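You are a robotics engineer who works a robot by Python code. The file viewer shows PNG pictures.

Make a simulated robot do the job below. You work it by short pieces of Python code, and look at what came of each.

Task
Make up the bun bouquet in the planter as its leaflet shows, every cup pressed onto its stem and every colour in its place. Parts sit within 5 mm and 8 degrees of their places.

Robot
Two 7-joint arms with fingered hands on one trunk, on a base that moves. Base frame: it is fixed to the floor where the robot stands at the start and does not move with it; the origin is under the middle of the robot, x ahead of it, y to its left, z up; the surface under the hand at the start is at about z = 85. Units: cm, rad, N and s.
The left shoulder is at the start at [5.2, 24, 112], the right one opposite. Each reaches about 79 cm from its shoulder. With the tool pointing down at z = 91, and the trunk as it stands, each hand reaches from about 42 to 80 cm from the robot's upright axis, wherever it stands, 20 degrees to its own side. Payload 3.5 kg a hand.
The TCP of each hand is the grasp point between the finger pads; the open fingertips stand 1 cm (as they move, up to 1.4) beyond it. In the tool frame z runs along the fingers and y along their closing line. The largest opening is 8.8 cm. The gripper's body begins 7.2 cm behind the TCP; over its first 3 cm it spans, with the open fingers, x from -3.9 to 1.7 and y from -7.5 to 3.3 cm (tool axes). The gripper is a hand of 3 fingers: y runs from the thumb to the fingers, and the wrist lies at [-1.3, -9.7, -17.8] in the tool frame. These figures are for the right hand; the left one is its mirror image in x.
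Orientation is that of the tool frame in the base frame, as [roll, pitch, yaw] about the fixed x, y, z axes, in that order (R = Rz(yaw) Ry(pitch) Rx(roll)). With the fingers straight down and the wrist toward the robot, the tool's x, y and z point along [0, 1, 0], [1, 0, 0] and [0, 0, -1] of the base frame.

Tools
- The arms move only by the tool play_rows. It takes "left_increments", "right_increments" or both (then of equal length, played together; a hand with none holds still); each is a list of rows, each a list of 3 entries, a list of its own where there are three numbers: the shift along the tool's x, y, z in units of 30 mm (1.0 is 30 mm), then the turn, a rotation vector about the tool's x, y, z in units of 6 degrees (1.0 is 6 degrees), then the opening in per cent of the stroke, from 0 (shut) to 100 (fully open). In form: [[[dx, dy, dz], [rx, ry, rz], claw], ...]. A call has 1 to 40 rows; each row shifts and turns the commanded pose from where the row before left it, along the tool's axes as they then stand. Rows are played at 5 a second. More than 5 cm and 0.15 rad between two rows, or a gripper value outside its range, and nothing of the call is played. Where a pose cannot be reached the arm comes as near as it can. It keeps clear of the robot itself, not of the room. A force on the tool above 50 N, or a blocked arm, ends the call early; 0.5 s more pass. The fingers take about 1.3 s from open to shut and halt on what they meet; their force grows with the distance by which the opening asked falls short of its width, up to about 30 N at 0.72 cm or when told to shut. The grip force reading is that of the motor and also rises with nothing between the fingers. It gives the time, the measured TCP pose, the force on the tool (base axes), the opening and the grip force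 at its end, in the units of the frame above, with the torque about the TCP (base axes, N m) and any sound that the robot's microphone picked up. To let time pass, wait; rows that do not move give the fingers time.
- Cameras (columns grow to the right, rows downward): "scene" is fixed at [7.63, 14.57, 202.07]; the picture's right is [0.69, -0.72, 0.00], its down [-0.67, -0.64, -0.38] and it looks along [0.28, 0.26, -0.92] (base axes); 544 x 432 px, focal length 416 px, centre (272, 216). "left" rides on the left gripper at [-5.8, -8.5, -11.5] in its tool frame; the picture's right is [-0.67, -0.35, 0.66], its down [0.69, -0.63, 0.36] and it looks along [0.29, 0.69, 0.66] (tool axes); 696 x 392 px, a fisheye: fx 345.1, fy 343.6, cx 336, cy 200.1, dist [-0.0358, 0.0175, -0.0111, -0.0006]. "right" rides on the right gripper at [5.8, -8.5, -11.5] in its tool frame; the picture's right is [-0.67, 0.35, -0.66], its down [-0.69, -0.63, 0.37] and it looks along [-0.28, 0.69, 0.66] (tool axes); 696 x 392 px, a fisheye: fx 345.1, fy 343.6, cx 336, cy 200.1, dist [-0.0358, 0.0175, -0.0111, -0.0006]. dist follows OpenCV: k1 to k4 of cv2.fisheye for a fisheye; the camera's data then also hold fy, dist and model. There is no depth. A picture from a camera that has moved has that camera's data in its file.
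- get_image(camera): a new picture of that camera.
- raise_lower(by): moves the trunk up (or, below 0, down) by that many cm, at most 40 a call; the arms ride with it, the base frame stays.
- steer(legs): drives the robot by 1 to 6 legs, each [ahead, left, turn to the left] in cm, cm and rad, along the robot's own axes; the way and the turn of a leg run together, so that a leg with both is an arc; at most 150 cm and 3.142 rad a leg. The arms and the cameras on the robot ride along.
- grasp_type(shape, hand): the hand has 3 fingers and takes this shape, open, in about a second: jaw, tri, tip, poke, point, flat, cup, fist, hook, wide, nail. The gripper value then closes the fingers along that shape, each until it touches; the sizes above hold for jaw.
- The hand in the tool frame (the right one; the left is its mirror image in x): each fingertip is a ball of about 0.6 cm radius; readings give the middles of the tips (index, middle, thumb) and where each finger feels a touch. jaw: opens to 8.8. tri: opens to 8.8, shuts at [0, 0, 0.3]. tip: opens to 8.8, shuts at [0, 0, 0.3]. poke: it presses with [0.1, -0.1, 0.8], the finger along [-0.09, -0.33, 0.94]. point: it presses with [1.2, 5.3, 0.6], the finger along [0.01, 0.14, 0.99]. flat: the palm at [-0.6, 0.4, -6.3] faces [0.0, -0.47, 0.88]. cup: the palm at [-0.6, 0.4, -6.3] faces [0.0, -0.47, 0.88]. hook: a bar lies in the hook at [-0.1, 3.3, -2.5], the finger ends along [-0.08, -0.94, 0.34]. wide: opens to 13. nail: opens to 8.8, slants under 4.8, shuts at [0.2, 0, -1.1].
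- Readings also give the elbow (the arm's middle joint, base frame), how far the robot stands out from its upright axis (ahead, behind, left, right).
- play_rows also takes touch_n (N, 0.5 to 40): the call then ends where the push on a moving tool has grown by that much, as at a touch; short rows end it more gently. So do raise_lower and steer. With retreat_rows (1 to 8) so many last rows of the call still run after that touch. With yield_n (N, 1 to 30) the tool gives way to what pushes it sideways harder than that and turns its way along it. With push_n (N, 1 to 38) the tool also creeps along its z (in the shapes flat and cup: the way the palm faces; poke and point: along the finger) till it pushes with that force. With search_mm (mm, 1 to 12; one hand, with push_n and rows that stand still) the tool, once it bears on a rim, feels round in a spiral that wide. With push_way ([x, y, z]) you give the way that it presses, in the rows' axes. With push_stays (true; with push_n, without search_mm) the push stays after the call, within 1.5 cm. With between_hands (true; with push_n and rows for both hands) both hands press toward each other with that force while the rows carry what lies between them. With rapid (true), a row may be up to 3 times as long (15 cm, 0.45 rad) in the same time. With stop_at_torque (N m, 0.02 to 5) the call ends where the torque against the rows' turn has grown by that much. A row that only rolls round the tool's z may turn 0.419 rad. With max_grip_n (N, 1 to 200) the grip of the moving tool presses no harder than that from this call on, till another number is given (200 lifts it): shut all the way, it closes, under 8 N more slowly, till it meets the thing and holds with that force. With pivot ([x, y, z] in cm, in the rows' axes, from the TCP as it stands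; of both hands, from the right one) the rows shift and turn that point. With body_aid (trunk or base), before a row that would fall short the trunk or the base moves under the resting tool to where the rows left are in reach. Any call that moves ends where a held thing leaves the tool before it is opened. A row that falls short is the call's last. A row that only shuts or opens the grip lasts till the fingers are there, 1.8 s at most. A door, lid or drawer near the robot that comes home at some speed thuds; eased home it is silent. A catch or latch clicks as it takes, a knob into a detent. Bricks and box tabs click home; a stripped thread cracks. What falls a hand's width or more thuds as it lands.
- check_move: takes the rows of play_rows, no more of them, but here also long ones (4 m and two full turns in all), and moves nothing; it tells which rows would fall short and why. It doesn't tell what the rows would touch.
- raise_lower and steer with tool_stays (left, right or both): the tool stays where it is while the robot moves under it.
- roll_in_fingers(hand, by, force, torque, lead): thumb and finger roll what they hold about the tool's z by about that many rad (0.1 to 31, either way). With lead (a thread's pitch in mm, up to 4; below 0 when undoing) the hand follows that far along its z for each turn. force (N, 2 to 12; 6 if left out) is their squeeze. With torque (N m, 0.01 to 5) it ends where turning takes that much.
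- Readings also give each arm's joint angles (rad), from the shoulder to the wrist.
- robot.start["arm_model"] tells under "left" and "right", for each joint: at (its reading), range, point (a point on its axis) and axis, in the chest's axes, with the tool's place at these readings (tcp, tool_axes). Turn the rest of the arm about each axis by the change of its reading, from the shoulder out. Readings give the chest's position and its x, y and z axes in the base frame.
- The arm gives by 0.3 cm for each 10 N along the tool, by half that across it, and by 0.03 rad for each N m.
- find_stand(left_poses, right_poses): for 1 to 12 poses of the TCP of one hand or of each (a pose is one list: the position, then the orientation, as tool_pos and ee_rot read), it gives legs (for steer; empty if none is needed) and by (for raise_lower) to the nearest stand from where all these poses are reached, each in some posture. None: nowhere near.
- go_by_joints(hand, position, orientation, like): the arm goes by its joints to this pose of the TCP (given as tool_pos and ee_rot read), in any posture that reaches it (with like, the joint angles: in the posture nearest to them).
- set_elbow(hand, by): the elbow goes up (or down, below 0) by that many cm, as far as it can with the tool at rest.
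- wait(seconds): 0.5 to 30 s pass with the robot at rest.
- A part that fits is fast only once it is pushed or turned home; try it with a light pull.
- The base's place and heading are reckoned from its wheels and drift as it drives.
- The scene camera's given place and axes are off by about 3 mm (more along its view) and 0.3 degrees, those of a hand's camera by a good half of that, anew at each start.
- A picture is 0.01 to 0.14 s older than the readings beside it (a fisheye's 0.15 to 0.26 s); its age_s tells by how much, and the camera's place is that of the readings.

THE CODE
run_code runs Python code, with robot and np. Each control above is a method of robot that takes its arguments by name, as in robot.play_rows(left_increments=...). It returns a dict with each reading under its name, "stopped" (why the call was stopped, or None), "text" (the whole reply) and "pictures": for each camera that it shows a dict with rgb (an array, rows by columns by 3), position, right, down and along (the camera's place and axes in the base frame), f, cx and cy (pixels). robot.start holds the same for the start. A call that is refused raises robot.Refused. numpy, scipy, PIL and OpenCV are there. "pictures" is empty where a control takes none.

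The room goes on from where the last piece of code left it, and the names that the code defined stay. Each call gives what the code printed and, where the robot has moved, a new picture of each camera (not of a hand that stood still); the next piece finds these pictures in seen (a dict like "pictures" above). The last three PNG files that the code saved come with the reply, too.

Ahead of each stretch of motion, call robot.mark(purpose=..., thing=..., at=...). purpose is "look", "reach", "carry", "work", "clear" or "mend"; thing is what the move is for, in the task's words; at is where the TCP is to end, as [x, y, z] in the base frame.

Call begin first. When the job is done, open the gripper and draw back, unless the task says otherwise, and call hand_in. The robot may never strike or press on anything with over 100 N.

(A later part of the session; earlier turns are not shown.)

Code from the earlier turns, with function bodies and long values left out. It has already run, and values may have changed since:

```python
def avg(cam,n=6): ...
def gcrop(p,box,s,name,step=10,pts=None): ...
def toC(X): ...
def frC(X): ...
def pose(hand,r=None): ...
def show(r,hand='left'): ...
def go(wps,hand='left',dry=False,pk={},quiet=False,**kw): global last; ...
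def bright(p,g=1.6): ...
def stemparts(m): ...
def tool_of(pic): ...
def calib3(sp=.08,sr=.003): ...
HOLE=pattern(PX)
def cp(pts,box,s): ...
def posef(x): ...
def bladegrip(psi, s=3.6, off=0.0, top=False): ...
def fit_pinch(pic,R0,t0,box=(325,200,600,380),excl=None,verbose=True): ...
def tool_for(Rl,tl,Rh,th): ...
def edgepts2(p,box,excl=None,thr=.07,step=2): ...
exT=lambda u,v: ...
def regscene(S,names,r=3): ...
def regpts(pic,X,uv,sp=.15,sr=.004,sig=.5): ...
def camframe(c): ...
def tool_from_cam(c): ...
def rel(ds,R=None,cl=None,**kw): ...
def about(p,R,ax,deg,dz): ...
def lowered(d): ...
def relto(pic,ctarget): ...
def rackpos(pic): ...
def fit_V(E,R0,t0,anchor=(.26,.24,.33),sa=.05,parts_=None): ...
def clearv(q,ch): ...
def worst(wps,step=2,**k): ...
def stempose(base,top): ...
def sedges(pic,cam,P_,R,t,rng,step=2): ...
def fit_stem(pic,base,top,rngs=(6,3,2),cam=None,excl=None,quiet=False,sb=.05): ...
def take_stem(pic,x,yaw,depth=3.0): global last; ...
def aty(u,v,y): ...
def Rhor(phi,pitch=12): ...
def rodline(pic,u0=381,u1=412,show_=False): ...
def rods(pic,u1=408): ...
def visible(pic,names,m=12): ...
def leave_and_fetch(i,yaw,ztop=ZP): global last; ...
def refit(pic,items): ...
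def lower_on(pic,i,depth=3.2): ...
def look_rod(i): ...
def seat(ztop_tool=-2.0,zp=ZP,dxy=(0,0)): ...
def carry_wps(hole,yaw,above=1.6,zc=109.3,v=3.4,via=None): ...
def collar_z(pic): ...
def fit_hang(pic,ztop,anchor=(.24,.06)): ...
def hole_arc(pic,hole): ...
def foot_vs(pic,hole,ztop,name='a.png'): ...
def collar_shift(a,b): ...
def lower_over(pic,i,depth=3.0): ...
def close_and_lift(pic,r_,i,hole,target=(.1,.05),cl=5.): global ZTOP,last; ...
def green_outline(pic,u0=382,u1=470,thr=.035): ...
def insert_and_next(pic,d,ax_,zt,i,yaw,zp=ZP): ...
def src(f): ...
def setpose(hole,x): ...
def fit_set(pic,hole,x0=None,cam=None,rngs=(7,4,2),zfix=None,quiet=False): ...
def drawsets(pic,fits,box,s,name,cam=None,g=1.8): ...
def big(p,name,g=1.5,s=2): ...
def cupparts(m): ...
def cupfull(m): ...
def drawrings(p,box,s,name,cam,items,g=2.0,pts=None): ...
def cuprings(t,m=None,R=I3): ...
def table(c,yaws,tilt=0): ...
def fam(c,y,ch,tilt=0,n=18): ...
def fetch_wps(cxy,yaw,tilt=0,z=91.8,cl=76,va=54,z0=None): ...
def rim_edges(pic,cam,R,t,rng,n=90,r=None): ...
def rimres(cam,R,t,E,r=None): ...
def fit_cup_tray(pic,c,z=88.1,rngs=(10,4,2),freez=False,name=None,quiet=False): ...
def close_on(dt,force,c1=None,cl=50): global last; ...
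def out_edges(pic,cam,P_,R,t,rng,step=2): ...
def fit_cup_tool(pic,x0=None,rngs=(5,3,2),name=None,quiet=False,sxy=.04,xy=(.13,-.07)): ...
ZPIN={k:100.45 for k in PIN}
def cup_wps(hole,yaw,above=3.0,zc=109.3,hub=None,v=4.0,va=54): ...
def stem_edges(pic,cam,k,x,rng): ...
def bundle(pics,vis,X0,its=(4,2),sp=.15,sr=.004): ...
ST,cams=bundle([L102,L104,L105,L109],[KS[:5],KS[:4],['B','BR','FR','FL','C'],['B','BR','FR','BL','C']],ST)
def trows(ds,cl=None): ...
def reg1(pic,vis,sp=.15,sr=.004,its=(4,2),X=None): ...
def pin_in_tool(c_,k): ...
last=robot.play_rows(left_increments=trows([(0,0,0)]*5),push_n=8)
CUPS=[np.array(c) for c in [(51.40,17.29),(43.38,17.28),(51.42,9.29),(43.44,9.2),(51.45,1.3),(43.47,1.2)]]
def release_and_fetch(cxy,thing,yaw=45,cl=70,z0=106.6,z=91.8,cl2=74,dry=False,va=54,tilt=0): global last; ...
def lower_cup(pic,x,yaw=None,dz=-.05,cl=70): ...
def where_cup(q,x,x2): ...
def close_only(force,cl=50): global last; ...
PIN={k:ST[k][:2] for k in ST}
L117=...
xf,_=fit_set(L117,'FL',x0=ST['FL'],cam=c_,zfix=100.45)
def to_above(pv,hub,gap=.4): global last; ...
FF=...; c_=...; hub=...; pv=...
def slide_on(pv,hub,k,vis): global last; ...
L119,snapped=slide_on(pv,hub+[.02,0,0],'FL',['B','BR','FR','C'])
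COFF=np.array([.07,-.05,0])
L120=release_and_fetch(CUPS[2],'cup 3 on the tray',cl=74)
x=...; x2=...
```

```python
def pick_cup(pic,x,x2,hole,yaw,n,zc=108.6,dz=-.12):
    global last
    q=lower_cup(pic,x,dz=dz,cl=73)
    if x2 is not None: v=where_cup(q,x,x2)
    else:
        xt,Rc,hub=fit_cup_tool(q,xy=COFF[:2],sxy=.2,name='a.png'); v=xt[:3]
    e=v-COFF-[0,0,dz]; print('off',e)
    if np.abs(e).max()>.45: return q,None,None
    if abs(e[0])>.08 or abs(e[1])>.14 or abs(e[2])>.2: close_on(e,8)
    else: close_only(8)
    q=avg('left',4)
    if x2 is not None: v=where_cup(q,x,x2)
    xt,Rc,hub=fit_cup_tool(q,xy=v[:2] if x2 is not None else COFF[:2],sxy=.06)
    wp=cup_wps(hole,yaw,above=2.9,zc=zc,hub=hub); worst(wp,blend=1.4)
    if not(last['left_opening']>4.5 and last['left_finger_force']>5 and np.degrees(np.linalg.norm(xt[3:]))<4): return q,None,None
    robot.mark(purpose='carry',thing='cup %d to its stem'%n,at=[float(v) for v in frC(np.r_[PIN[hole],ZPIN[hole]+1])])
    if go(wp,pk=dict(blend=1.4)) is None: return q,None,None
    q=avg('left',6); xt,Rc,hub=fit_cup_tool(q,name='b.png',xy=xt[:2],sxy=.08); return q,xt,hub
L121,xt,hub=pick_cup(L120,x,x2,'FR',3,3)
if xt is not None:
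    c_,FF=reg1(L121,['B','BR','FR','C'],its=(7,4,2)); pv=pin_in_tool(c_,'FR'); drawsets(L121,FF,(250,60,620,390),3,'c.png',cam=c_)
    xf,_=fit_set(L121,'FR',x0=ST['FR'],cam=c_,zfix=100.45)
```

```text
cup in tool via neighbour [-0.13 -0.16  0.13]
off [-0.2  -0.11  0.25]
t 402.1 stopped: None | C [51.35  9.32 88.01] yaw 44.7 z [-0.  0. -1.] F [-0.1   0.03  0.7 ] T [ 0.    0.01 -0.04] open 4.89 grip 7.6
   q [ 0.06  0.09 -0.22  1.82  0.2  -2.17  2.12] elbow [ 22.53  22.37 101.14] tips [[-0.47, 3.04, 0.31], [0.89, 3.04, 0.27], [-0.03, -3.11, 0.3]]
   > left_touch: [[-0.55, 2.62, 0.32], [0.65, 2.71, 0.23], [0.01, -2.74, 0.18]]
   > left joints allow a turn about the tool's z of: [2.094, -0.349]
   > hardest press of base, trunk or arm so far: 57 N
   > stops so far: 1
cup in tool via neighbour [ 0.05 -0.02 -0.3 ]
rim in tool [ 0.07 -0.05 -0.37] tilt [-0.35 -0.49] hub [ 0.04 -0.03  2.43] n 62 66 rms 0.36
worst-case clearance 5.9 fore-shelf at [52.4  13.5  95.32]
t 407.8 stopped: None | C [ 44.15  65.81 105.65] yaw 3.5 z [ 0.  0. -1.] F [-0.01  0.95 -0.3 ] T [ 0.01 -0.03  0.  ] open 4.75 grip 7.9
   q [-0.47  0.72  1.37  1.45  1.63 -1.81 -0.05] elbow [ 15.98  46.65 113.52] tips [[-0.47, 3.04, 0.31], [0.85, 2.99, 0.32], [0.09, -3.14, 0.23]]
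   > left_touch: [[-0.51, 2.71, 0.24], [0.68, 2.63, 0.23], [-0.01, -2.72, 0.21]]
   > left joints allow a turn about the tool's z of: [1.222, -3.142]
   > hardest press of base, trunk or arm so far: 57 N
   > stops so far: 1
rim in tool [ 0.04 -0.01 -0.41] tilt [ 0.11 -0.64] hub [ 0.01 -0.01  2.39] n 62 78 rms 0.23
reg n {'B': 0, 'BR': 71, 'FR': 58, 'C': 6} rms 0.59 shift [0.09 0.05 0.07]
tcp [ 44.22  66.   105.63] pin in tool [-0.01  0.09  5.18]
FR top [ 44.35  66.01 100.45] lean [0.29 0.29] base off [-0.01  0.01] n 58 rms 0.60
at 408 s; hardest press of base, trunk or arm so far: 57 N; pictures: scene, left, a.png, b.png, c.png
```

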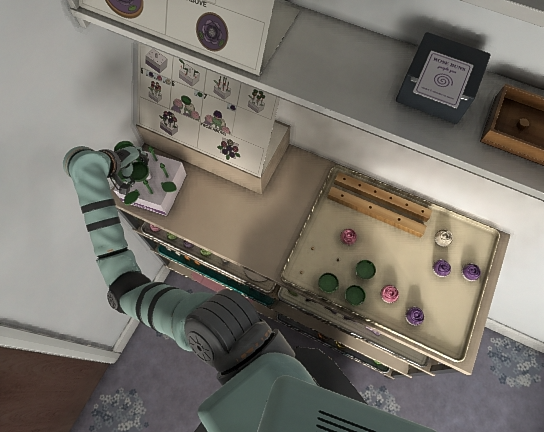

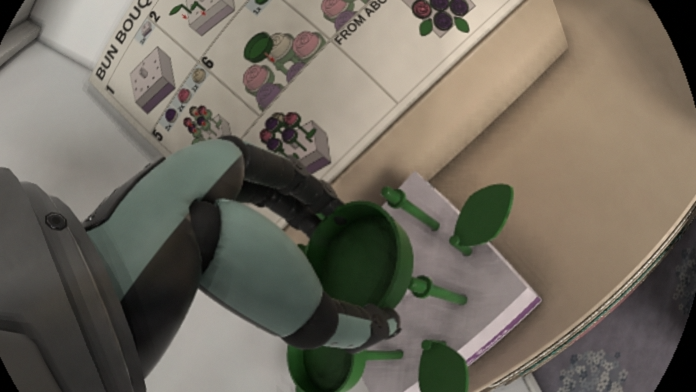

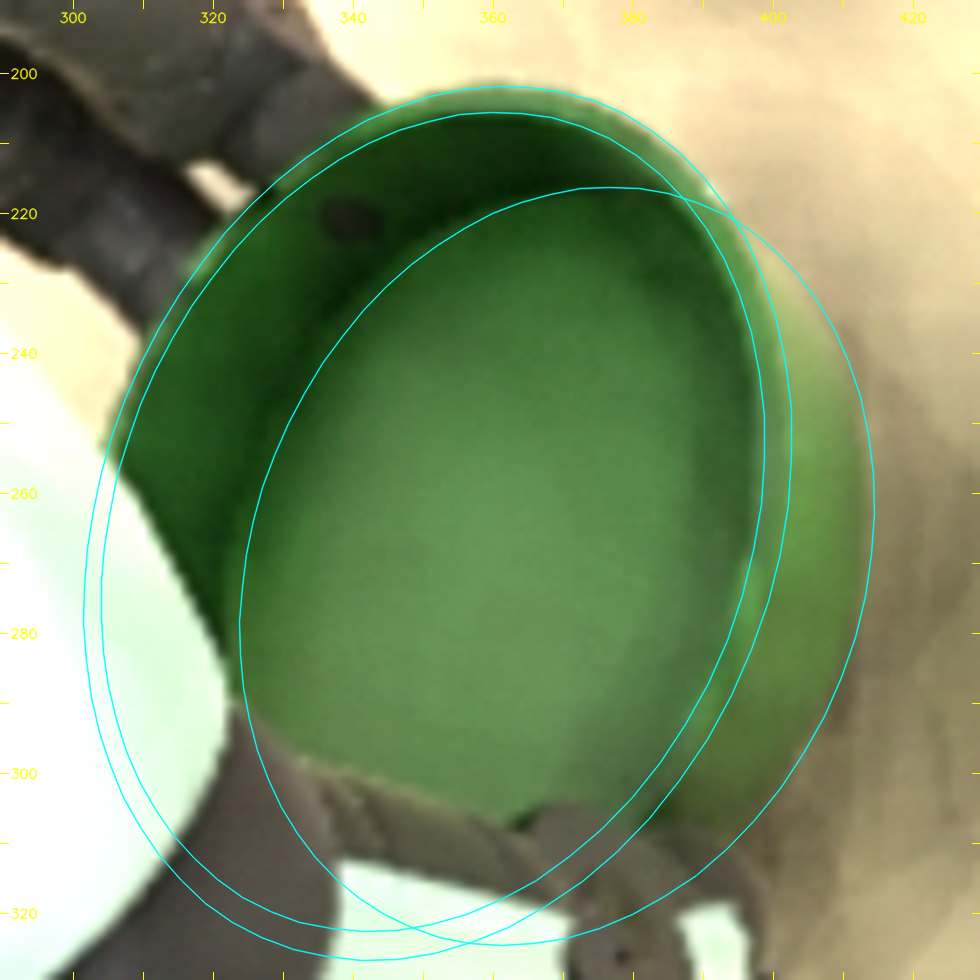

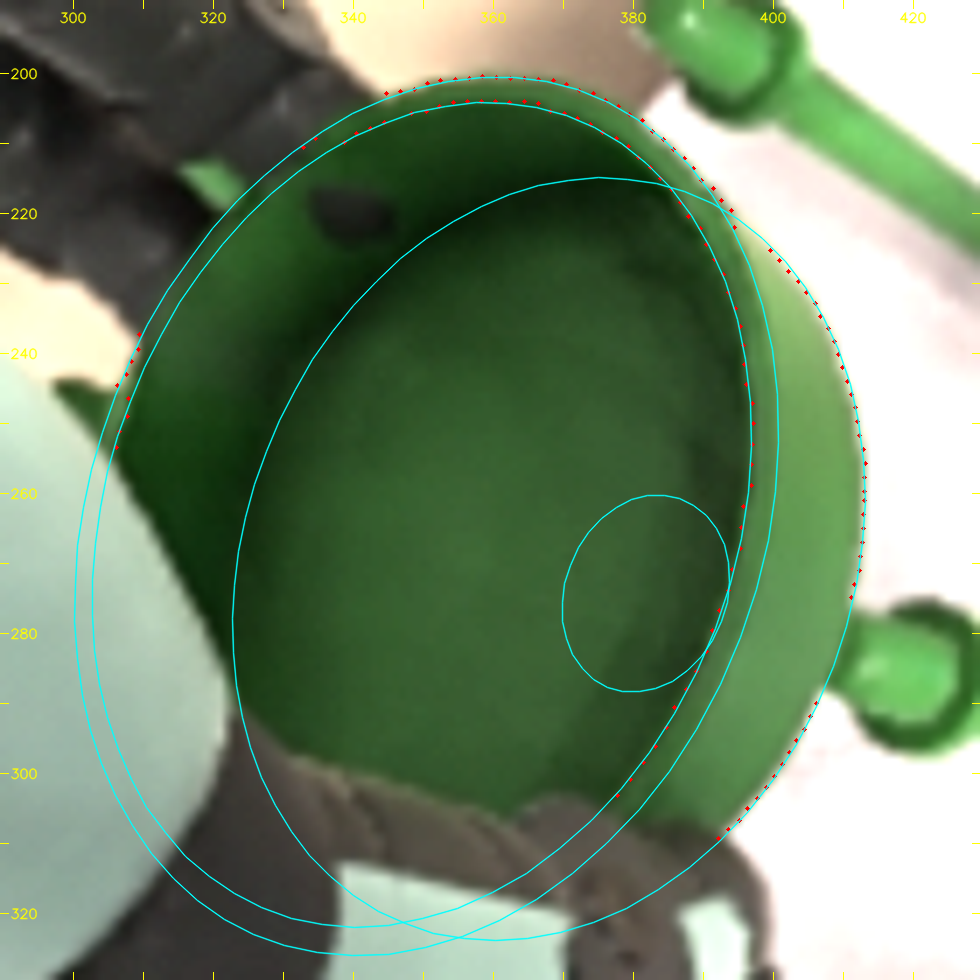

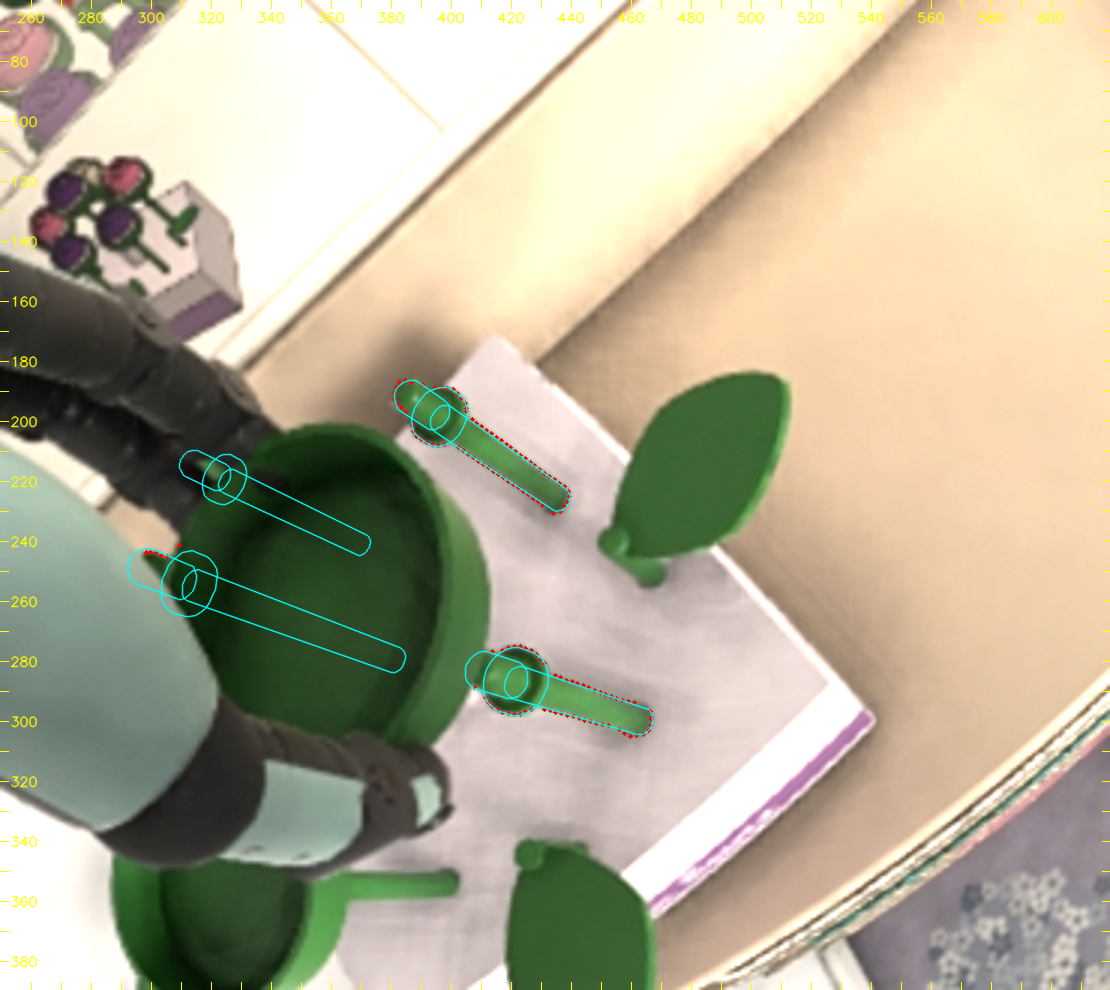

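```python
robot.mark(purpose='work',thing='cup 3 onto its stem',at=[float(v) for v in frC(np.r_[HOLE['FR'][:2],101.3])])
L122=to_above(pv,hub); xt,Rc,hub=fit_cup_tool(L122,xy=xt[:2],sxy=.08,name='b.png'); c_,FF=reg1(L122,['BR','FR']); pv=pin_in_tool(c_,'FR'); drawsets(L122,FF,(330,130,560,340),4.5,'c.png',cam=c_)
```

```text
move [-0.02  0.1   2.4 ]
rim in tool [ 0.04  0.   -0.41] tilt [-0.04 -0.81] hub [0.   0.   2.39] n 62 83 rms 0.29
reg n {'BR': 81, 'FR': 53} rms 0.42 shift [0.21 0.07 0.11]
tcp [ 44.45  65.88 103.32] pin in tool [ 0.13 -0.11  2.87]
at 409 s; hardest press of base, trunk or arm so far: 57 N; pictures: scene, left, b.png, c.png
```

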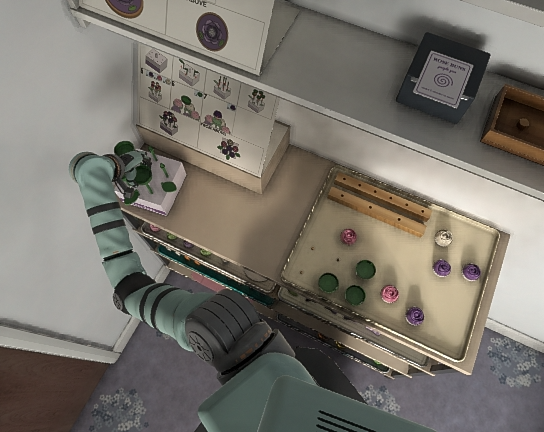

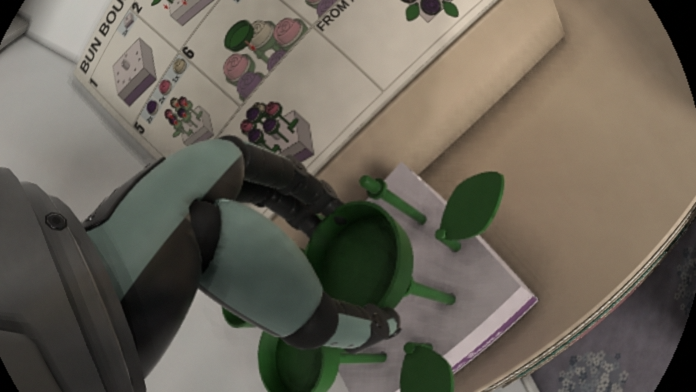

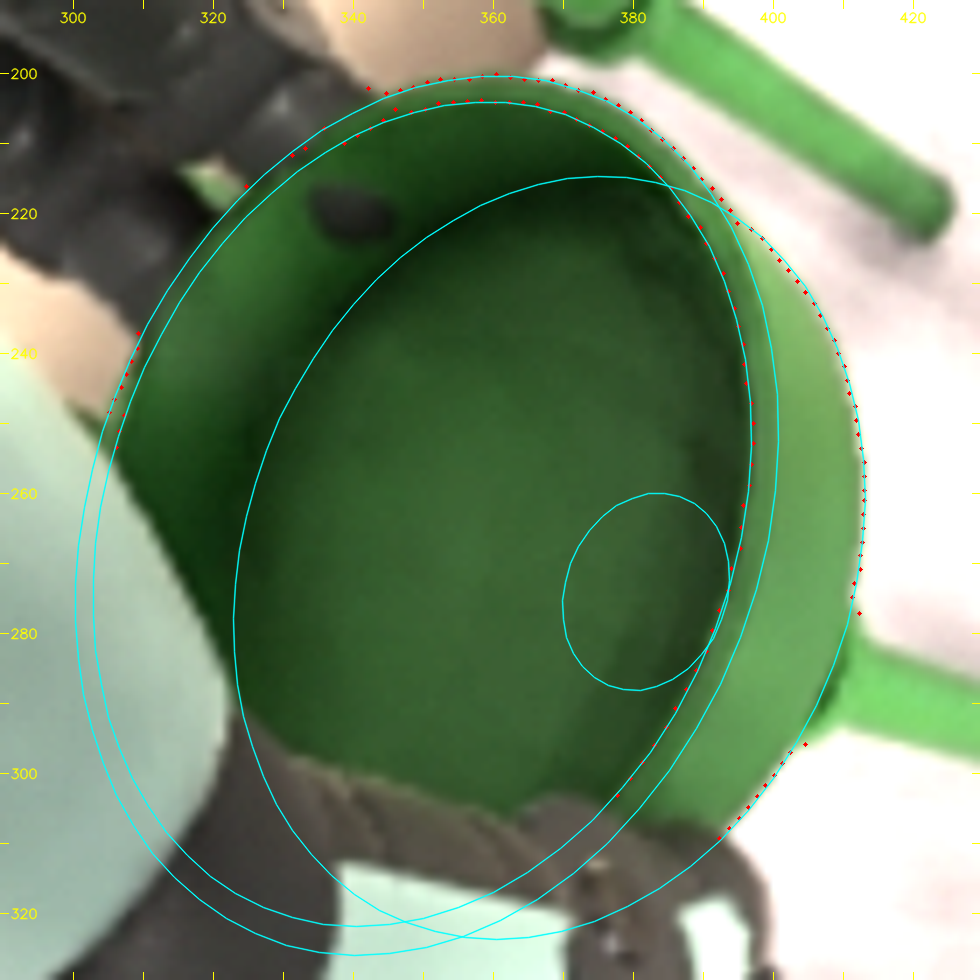

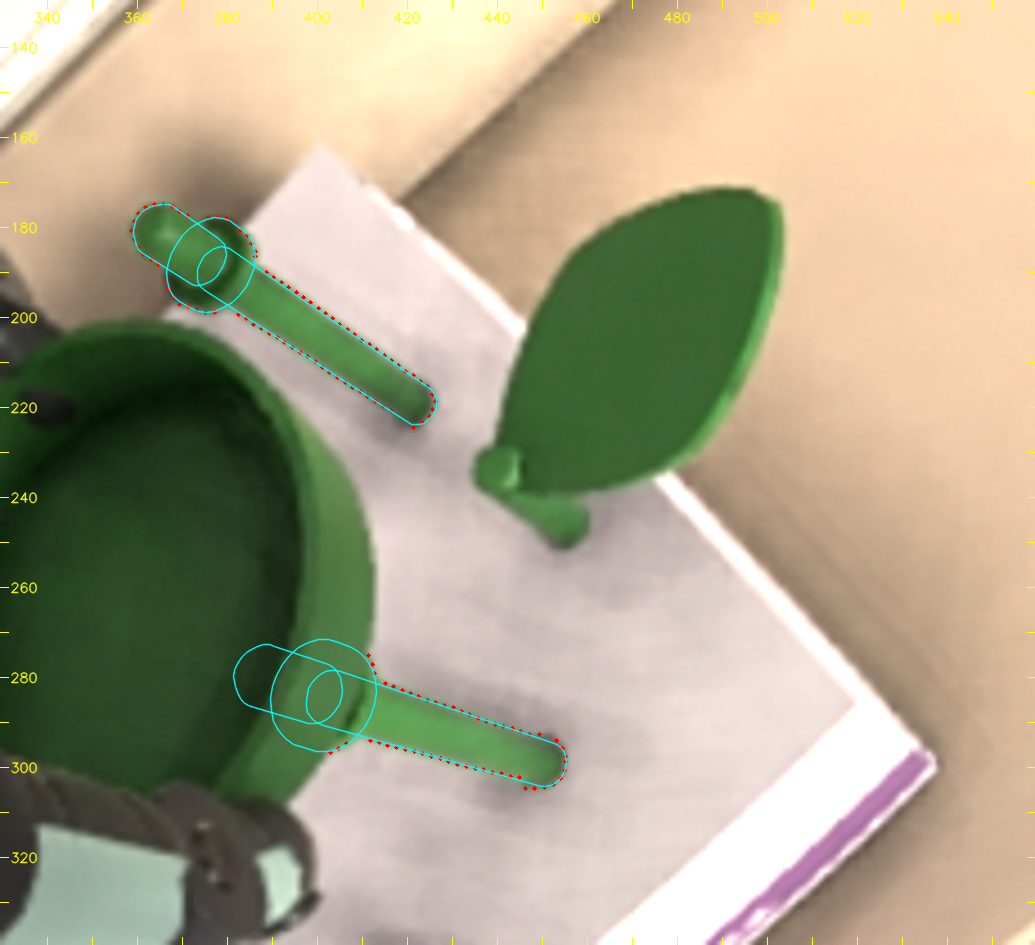

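```python
def slide_on(pv,hub,k,vis,up=None):
    global last
    d=pv-hub; gap=d[2]; Rt_=pose('left')[1]
    u=Rt_.T@frC(np.r_[HOLE[k][:2]-ST[k][:2],0]) if up is None else np.array(up); print('upright shift',u)
    if np.linalg.norm(u)<.1: u=u*0
    last=robot.play_rows(left_increments=trows([(d[0]*.7,d[1]*.7,.04),(d[0]*.3,d[1]*.3,.1),(0,0,gap-.14+.05),(0,0,.3),(0,0,.3),(u[0]*.5,u[1]*.5,.3),(u[0]*.5,u[1]*.5,.3)]),touch_n=2.5); show(last)
    q=avg('left',3); c_,FF=reg1(q,vis,its=(3,)); pv2=pin_in_tool(c_,k); xt,Rc,h2=fit_cup_tool(q,xy=hub[:2],sxy=.08,name='b.png')
    pt_,Rt_=tool_from_cam(c_); print('pin inside by %.2f'%(h2[2]-pv2[2]),'hub off hole',toC(pt_+Rt_@h2)[:2]-HOLE[k][:2])
    if h2[2]-pv2[2]<.6 or np.degrees(np.linalg.norm(xt[3:]))>5: return q,False
    last=robot.play_rows(left_increments=trows([(0,0,0)]*4),push_n=7.5); show(last)
    return q,'snap' in last['text']
L123,snapped=slide_on(pv,hub,'FR',['BR']); print(snapped)
```

```text
upright shift [-0.29 -0.28 -0.  ]
t 410.9 stopped: None | C [ 44.12  65.63 101.64] yaw 3.3 z [ 0.    0.01 -1.  ] F [ 0.45 -0.25 -0.1 ] T [ 0.01 -0.01  0.01] open 4.75 grip 8.4
   q [-0.43  0.66  1.35  1.42  1.55 -1.73 -0.16] elbow [ 15.92  45.37 111.38] tips [[-0.47, 3.04, 0.31], [0.85, 2.99, 0.32], [0.09, -3.14, 0.23]]
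   > left_touch: [[-0.42, 2.67, 0.35], [0.67, 2.64, 0.22], [0.03, -2.75, 0.19]]
   > left joints allow a turn about the tool's z of: [1.222, -3.142]
   > hardest press of base, trunk or arm so far: 57 N
   > stops so far: 1
reg n {'BR': 91} rms 0.53 shift [-0.03  0.06  0.09]
tcp [ 44.04  65.63 101.65] pin in tool [0.35 0.32 1.2 ]
rim in tool [ 0.04 -0.   -0.41] tilt [ 0.06 -0.55] hub [ 0.01 -0.    2.39] n 53 84 rms 0.21
pin inside by 1.19 hub off hole [-0.03 -0.06]
t 412.1 stopped: None | C [ 43.92  65.55 101.34] yaw 3.3 z [ 0.01  0.   -1.  ] F [-0.51  0.06  3.7 ] T [ 0.    0.   -0.01] open 4.6 grip 7.7
   q [-0.43  0.65  1.34  1.41  1.54 -1.72 -0.17] elbow [ 16.08  45.42 111.27] tips [[-0.59, 2.85, 0.36], [1.04, 2.9, 0.28], [0.01, -3.01, 0.17]]
   > left_touch: [[-0.45, 2.63, 0.31], [0.81, 2.45, 0.19], [0.04, -2.6, 0.11]]
   > left joints allow a turn about the tool's z of: [1.222, -3.142]
   > heard: snap
   > hardest press of base, trunk or arm so far: 57 N
   > stops so far: 1
True
at 412 s; hardest press of base, trunk or arm so far: 57 N; pictures: scene, left, b.png
```

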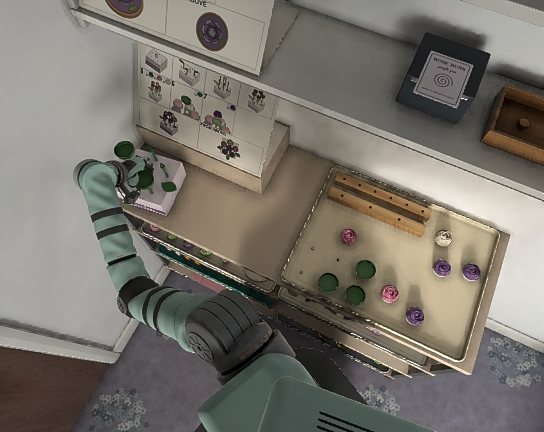

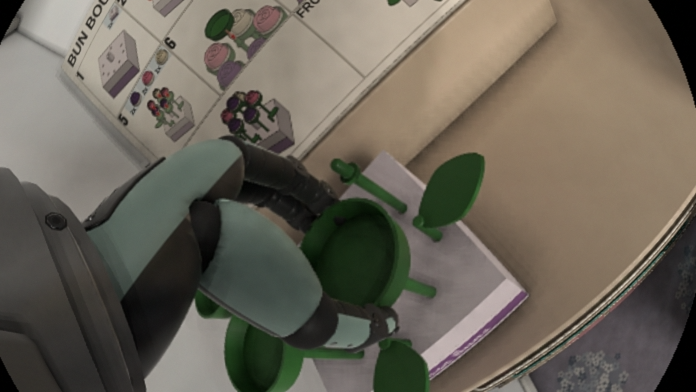

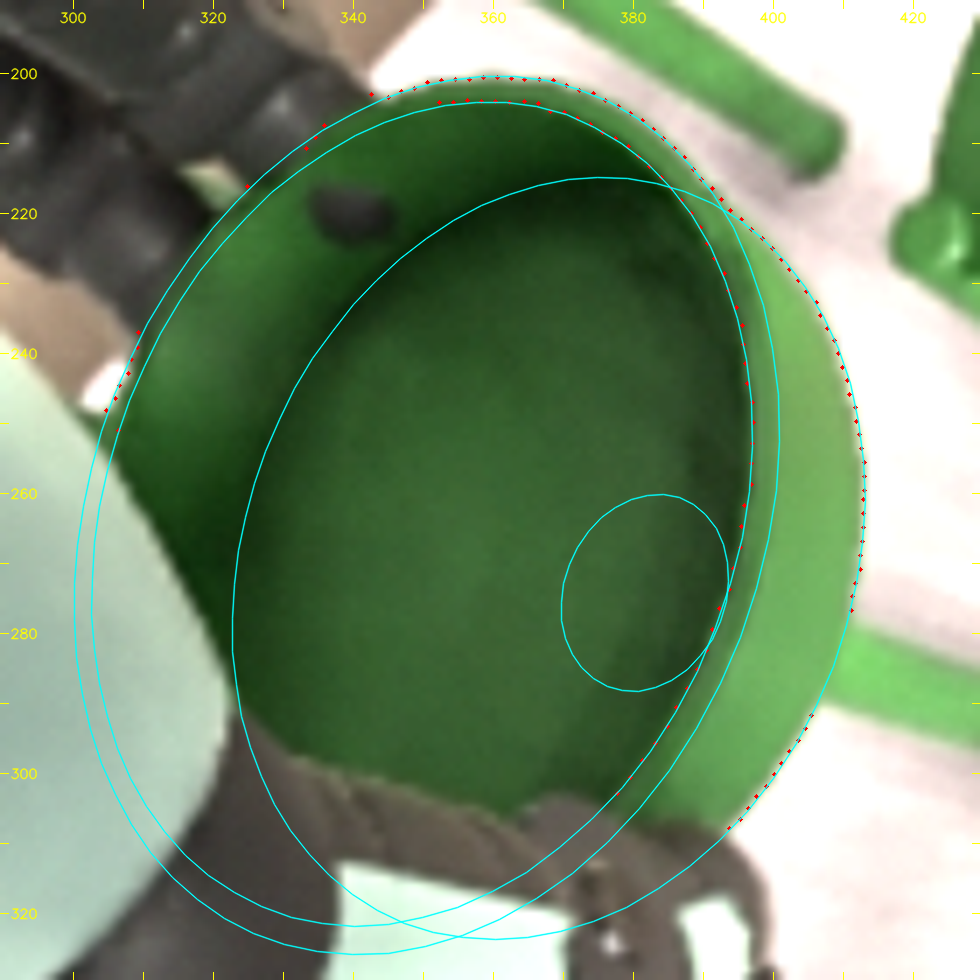

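```python
L124=release_and_fetch(CUPS[3],'cup 4 on the tray',cl=74)
if L124: x=fit_cup_tray(L124,CUPS[3],z=88.1,freez=True,name='a.png'); x2=fit_cup_tray(L124,CUPS[5],z=88.1,freez=True); S22=avg('scene',6); gcrop(bright(S22,1.3),(95,130,205,230),9,'b.png')
```

```text
worst-case clearance 6.2 fore-shelf at [ 50.99  48.63 105.26]
(True, 24)
t 413.3 stopped: None | C [ 43.92  65.59 101.15] yaw 3.2 z [ 0.  0. -1.] F [-0.84  1.    0.2 ] T [0.03 0.01 0.01] open 6.42 grip 0.0
   q [-0.42  0.65  1.34  1.41  1.54 -1.71 -0.17] elbow [ 16.08  45.42 111.27] tips [[-0.58, 3.79, 0.29], [1.01, 3.8, 0.25], [-0.03, -3.93, 0.23]]
   > left joints allow a turn about the tool's z of: [1.222, -3.142]
   > hardest press of base, trunk or arm so far: 57 N
   > stops so far: 1
t 419.0 stopped: None | C [43.5   9.33 91.81] yaw 45.0 z [-0. -0. -1.] F [0.15 0.79 0.  ] T [ 0.01 -0.    0.01] open 6.47 grip 0.0
   q [-0.14 -0.02 -0.33  2.12  0.14 -2.36  2.15] elbow [ 15.47  21.66 100.93] tips [[-0.58, 3.79, 0.29], [1.01, 3.8, 0.25], [0.05, -4.0, 0.26]]
   > left joints allow a turn about the tool's z of: [2.269, -0.175]
   > hardest press of base, trunk or arm so far: 57 N
   > stops so far: 1
cup [43.3   9.17 88.2 ] n 55 rms 0.48
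cup [43.27  1.22 88.19] n 90 rms 0.29
at 419 s; hardest press of base, trunk or arm so far: 57 N; pictures: scene, left, a.png, b.png
```

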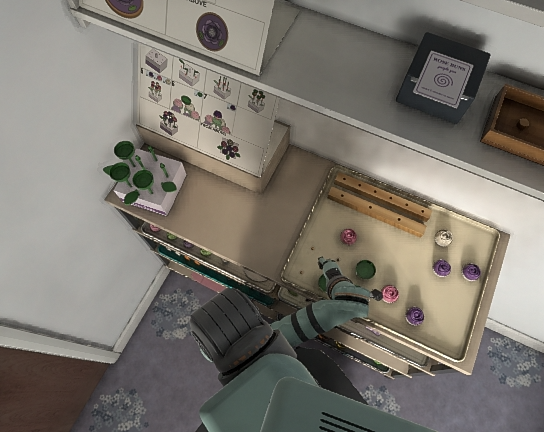

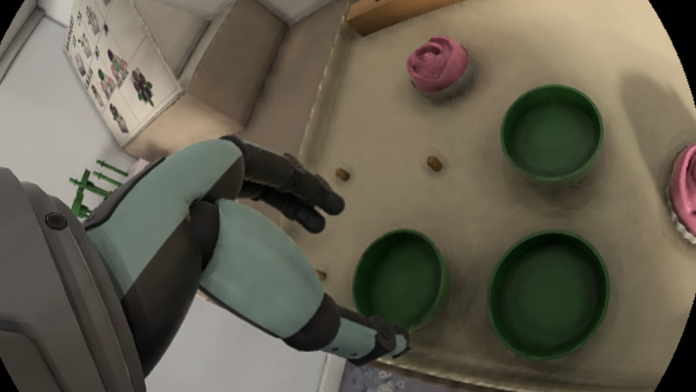

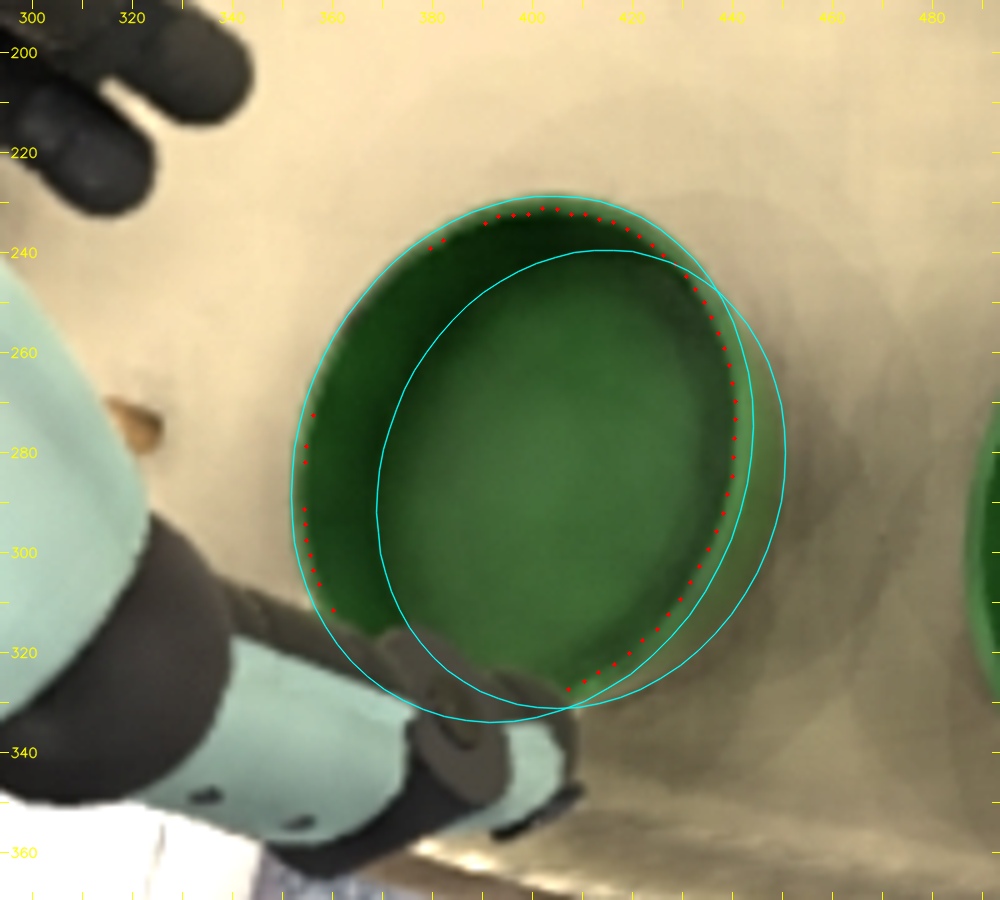

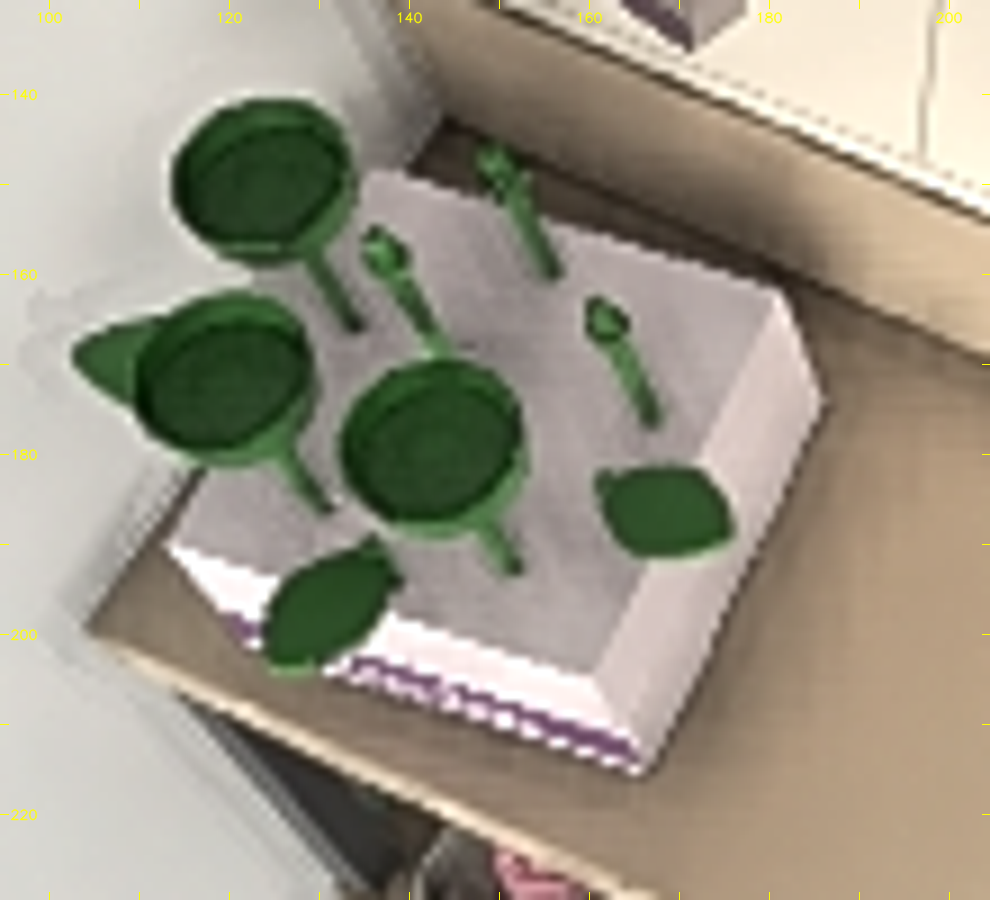

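```python
L125,xt,hub=pick_cup(L124,x,x2,'BR',45,4,zc=106.8,dz=-.05)
if xt is not None:
    c_,FF=reg1(L125,['BR'],its=(7,4,2)); pv=pin_in_tool(c_,'BR'); drawsets(L125,FF,(330,150,600,390),4,'c.png',cam=c_)
    xf,_=fit_set(L125,'BR',x0=ST['BR'],cam=c_,zfix=100.45)
```

```text
cup in tool via neighbour [ 0.11 -0.1   0.06]
off [ 0.04 -0.05  0.11]
t 421.8 stopped: None | C [43.44  9.19 88.18] yaw 45.0 z [-0. -0. -1.] F [-1.2  -0.46  1.2 ] T [-0.02  0.02  0.01] open 5.0 grip 8.2
   q [-0.14  0.04 -0.37  2.01  0.13 -2.25  2.21] elbow [ 15.79  23.55 100.84] tips [[-0.34, 3.12, 0.34], [0.99, 3.12, 0.3], [0.02, -3.24, 0.15]]
   > left_touch: [[-0.55, 2.65, 0.2], [0.75, 2.73, 0.26], [0.05, -2.85, 0.12]]
   > left joints allow a turn about the tool's z of: [2.443, -0.175]
   > hardest press of base, trunk or arm so far: 57 N
   > stops so far: 1
cup in tool via neighbour [ 0.13 -0.07  0.04]
rim in tool [ 0.14 -0.05  0.02] tilt [-0.39  0.76] hub [ 0.17 -0.03  2.82] n 58 78 rms 0.36
worst-case clearance 6.0 fore-shelf at [ 51.71  49.33 106.17]
t 427.1 stopped: None | C [ 50.85  64.4  106.24] yaw 44.9 z [-0.  0. -1.] F [0.78 0.8  0.5 ] T [ 0.02  0.   -0.04] open 4.89 grip 8.3
   q [-0.3   0.74  1.16  1.62  1.03 -1.79  0.83] elbow [ 20.87  45.33 111.43] tips [[-0.49, 3.0, 0.23], [0.99, 3.12, 0.3], [-0.03, -3.08, 0.2]]
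   > left_touch: [[-0.59, 2.69, 0.2], [0.7, 2.68, 0.14], [-0.14, -2.82, 0.18]]
   > left joints allow a turn about the tool's z of: [1.745, -2.269]
   > hardest press of base, trunk or arm so far: 57 N
   > stops so far: 1
rim in tool [ 0.1  -0.02 -0.01] tilt [-0.32 -0.73] hub [ 0.07 -0.01  2.79] n 52 80 rms 0.33
reg n {'BR': 41} rms 0.45 shift [-0.01  0.17  0.17]
tcp [ 50.9   64.42 106.3 ] pin in tool [ 0.17 -0.13  5.85]
BR top [ 50.7   64.47 100.45] lean [0.04 0.04] base off [-0.02 -0.02] n 43 rms 0.46
at 427 s; hardest press of base, trunk or arm so far: 57 N; pictures: scene, left, a.png, b.png, c.png
```

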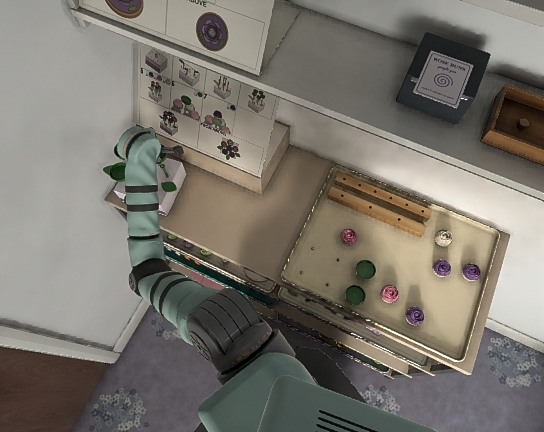

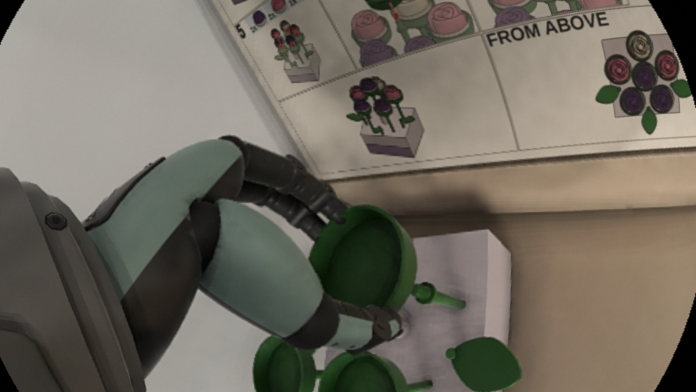

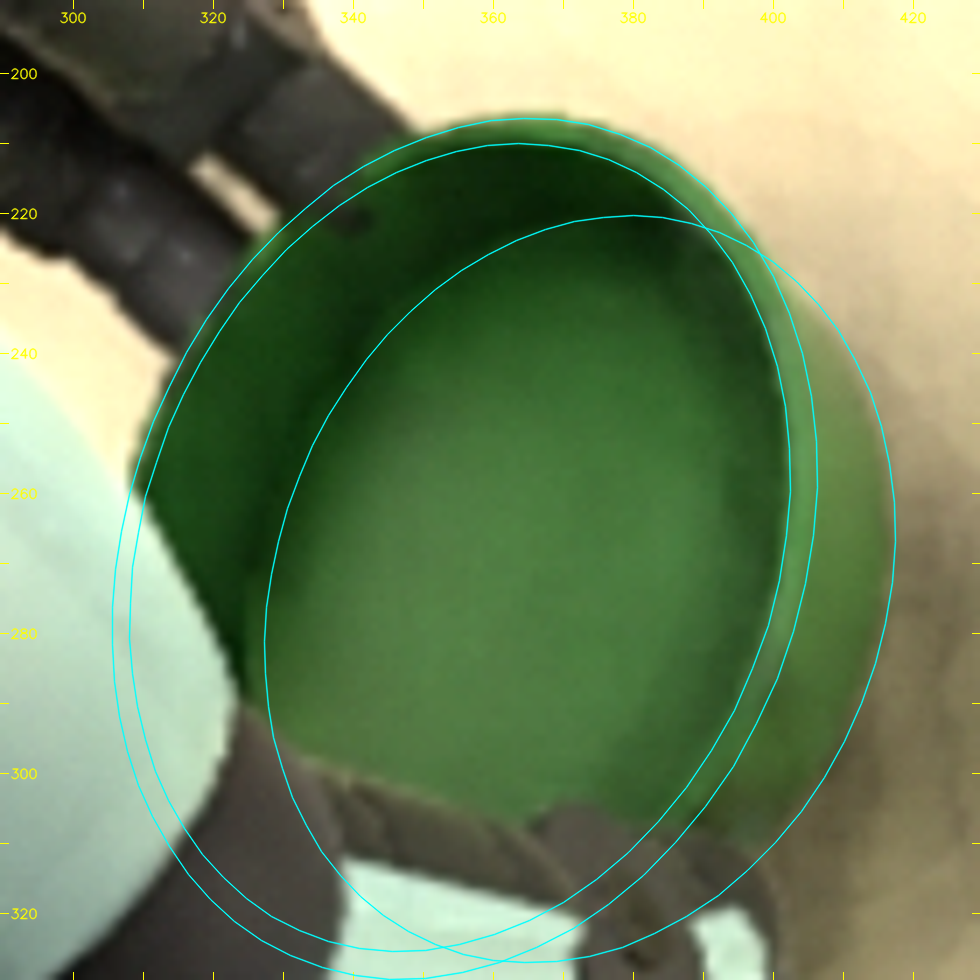

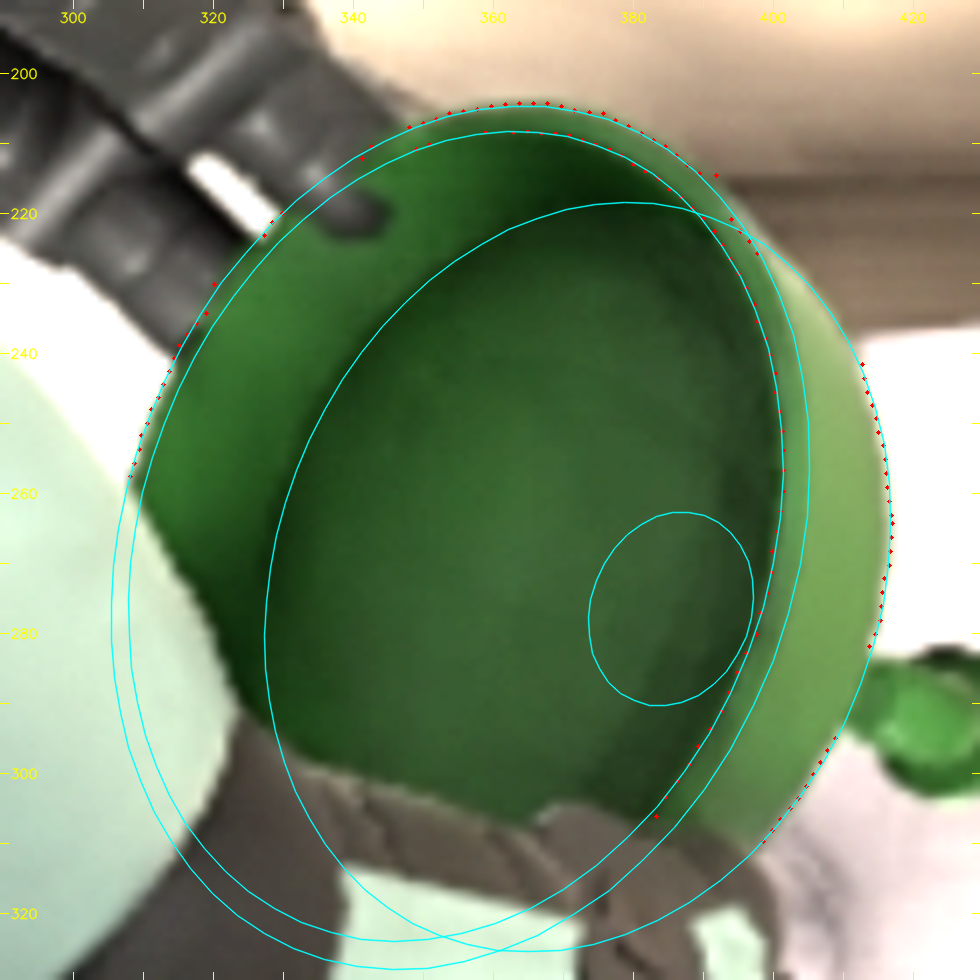

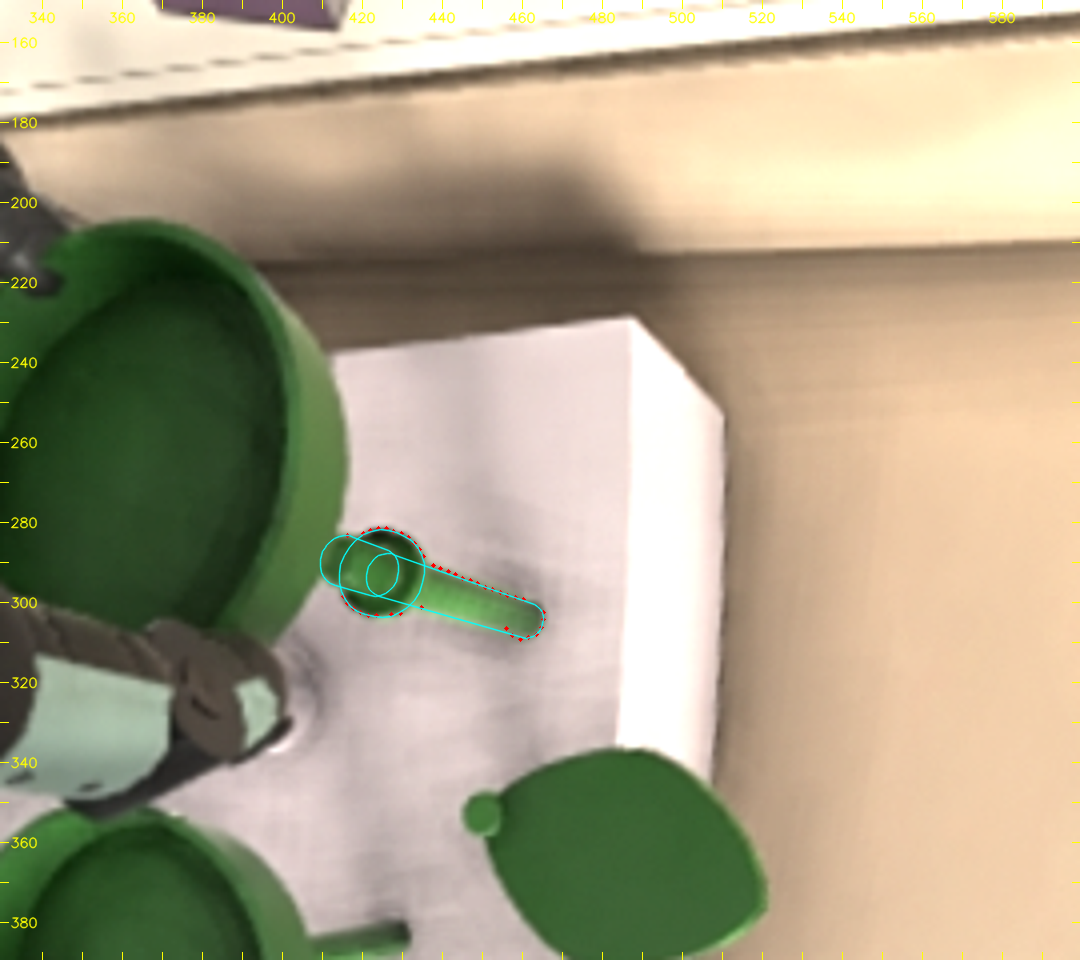

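```python
robot.mark(purpose='work',thing='cup 4 onto its stem',at=[float(v) for v in frC(np.r_[HOLE['BR'][:2],101.6])])
L126=to_above(pv,hub); xt,Rc,hub=fit_cup_tool(L126,xy=xt[:2],sxy=.08); c_,FF=reg1(L126,['BR']); pv=pin_in_tool(c_,'BR'); drawsets(L126,FF,(330,200,520,360),5,'c.png',cam=c_)
if np.linalg.norm((pv-hub)[:2])<.35 and .2<(pv-hub)[2]<.7:
    L127,snapped=slide_on(pv,hub,'BR',['BR']); print(snapped)
```

```text
move [ 0.1  -0.13  2.66]
rim in tool [ 0.1  -0.02 -0.03] tilt [-0.14 -0.62] hub [ 0.06 -0.02  2.77] n 54 81 rms 0.32
reg n {'BR': 37} rms 0.73 shift [-0.04  0.09  0.29]
tcp [ 50.8   64.32 103.87] pin in tool [0.19 0.04 3.42]
upright shift [-0.   -0.03  0.  ]
t 430.4 stopped: stopped in row 7 (left hand): the force on the tool changed by as much as was asked; the commanded pose now lies on the row's line, as far along as the tool got | C [ 50.85  64.38 101.95] yaw 44.9 z [-0.  0. -1.] F [ 0.58 -0.81  0.2 ] T [-0.02  0.01 -0.02] open 4.88 grip 7.8
   q [-0.3   0.67  1.11  1.57  0.94 -1.64  0.76] elbow [ 19.81  44.3  110.44] tips [[-0.61, 2.98, 0.32], [0.99, 3.12, 0.3], [-0.03, -3.08, 0.2]]
   > left_touch: [[-0.59, 2.71, 0.25], [0.71, 2.65, 0.15], [-0.17, -2.88, 0.26]]
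   > left joints allow a turn about the tool's z of: [1.571, -2.094]
   > heard: snap
   > hardest press of base, trunk or arm so far: 57 N
   > stops so far: 1
   > stopped in row 7 (left hand): the force on the tool changed by as much as was asked; the commanded pose now lies on the row's line, as far along as the tool got
reg n {'BR': 23} rms 0.48 shift [0.04 0.02 0.06]
tcp [ 50.78  64.42 101.9 ] pin in tool [ 0.09 -0.02  1.45]
rim in tool [ 0.09 -0.01 -0.06] tilt [-0.49  0.14] hub [0.09 0.01 2.74] n 49 74 rms 0.41
pin inside by 1.29 hub off hole [0.04 0.05]
t 431.7 stopped: None | C [ 50.82  64.46 101.48] yaw 44.9 z [ 0. -0. -1.] F [0.12 0.7  1.2 ] T [-0.02 -0.04  0.02] open 4.47 grip 7.2
   q [-0.3   0.67  1.11  1.56  0.93 -1.62  0.75] elbow [ 19.68  44.14 110.13] tips [[-0.53, 2.77, 0.29], [0.97, 2.82, 0.2], [-0.02, -2.87, 0.36]]
   > left_touch: [[-0.46, 2.54, 0.25], [0.76, 2.5, 0.21], [-0.05, -2.8, 0.22]]
   > left joints allow a turn about the tool's z of: [1.571, -2.094]
   > hardest press of base, trunk or arm so far: 57 N
   > stops so far: 1
False
at 432 s; hardest press of base, trunk or arm so far: 57 N; pictures: scene, left, c.png, b.png
```

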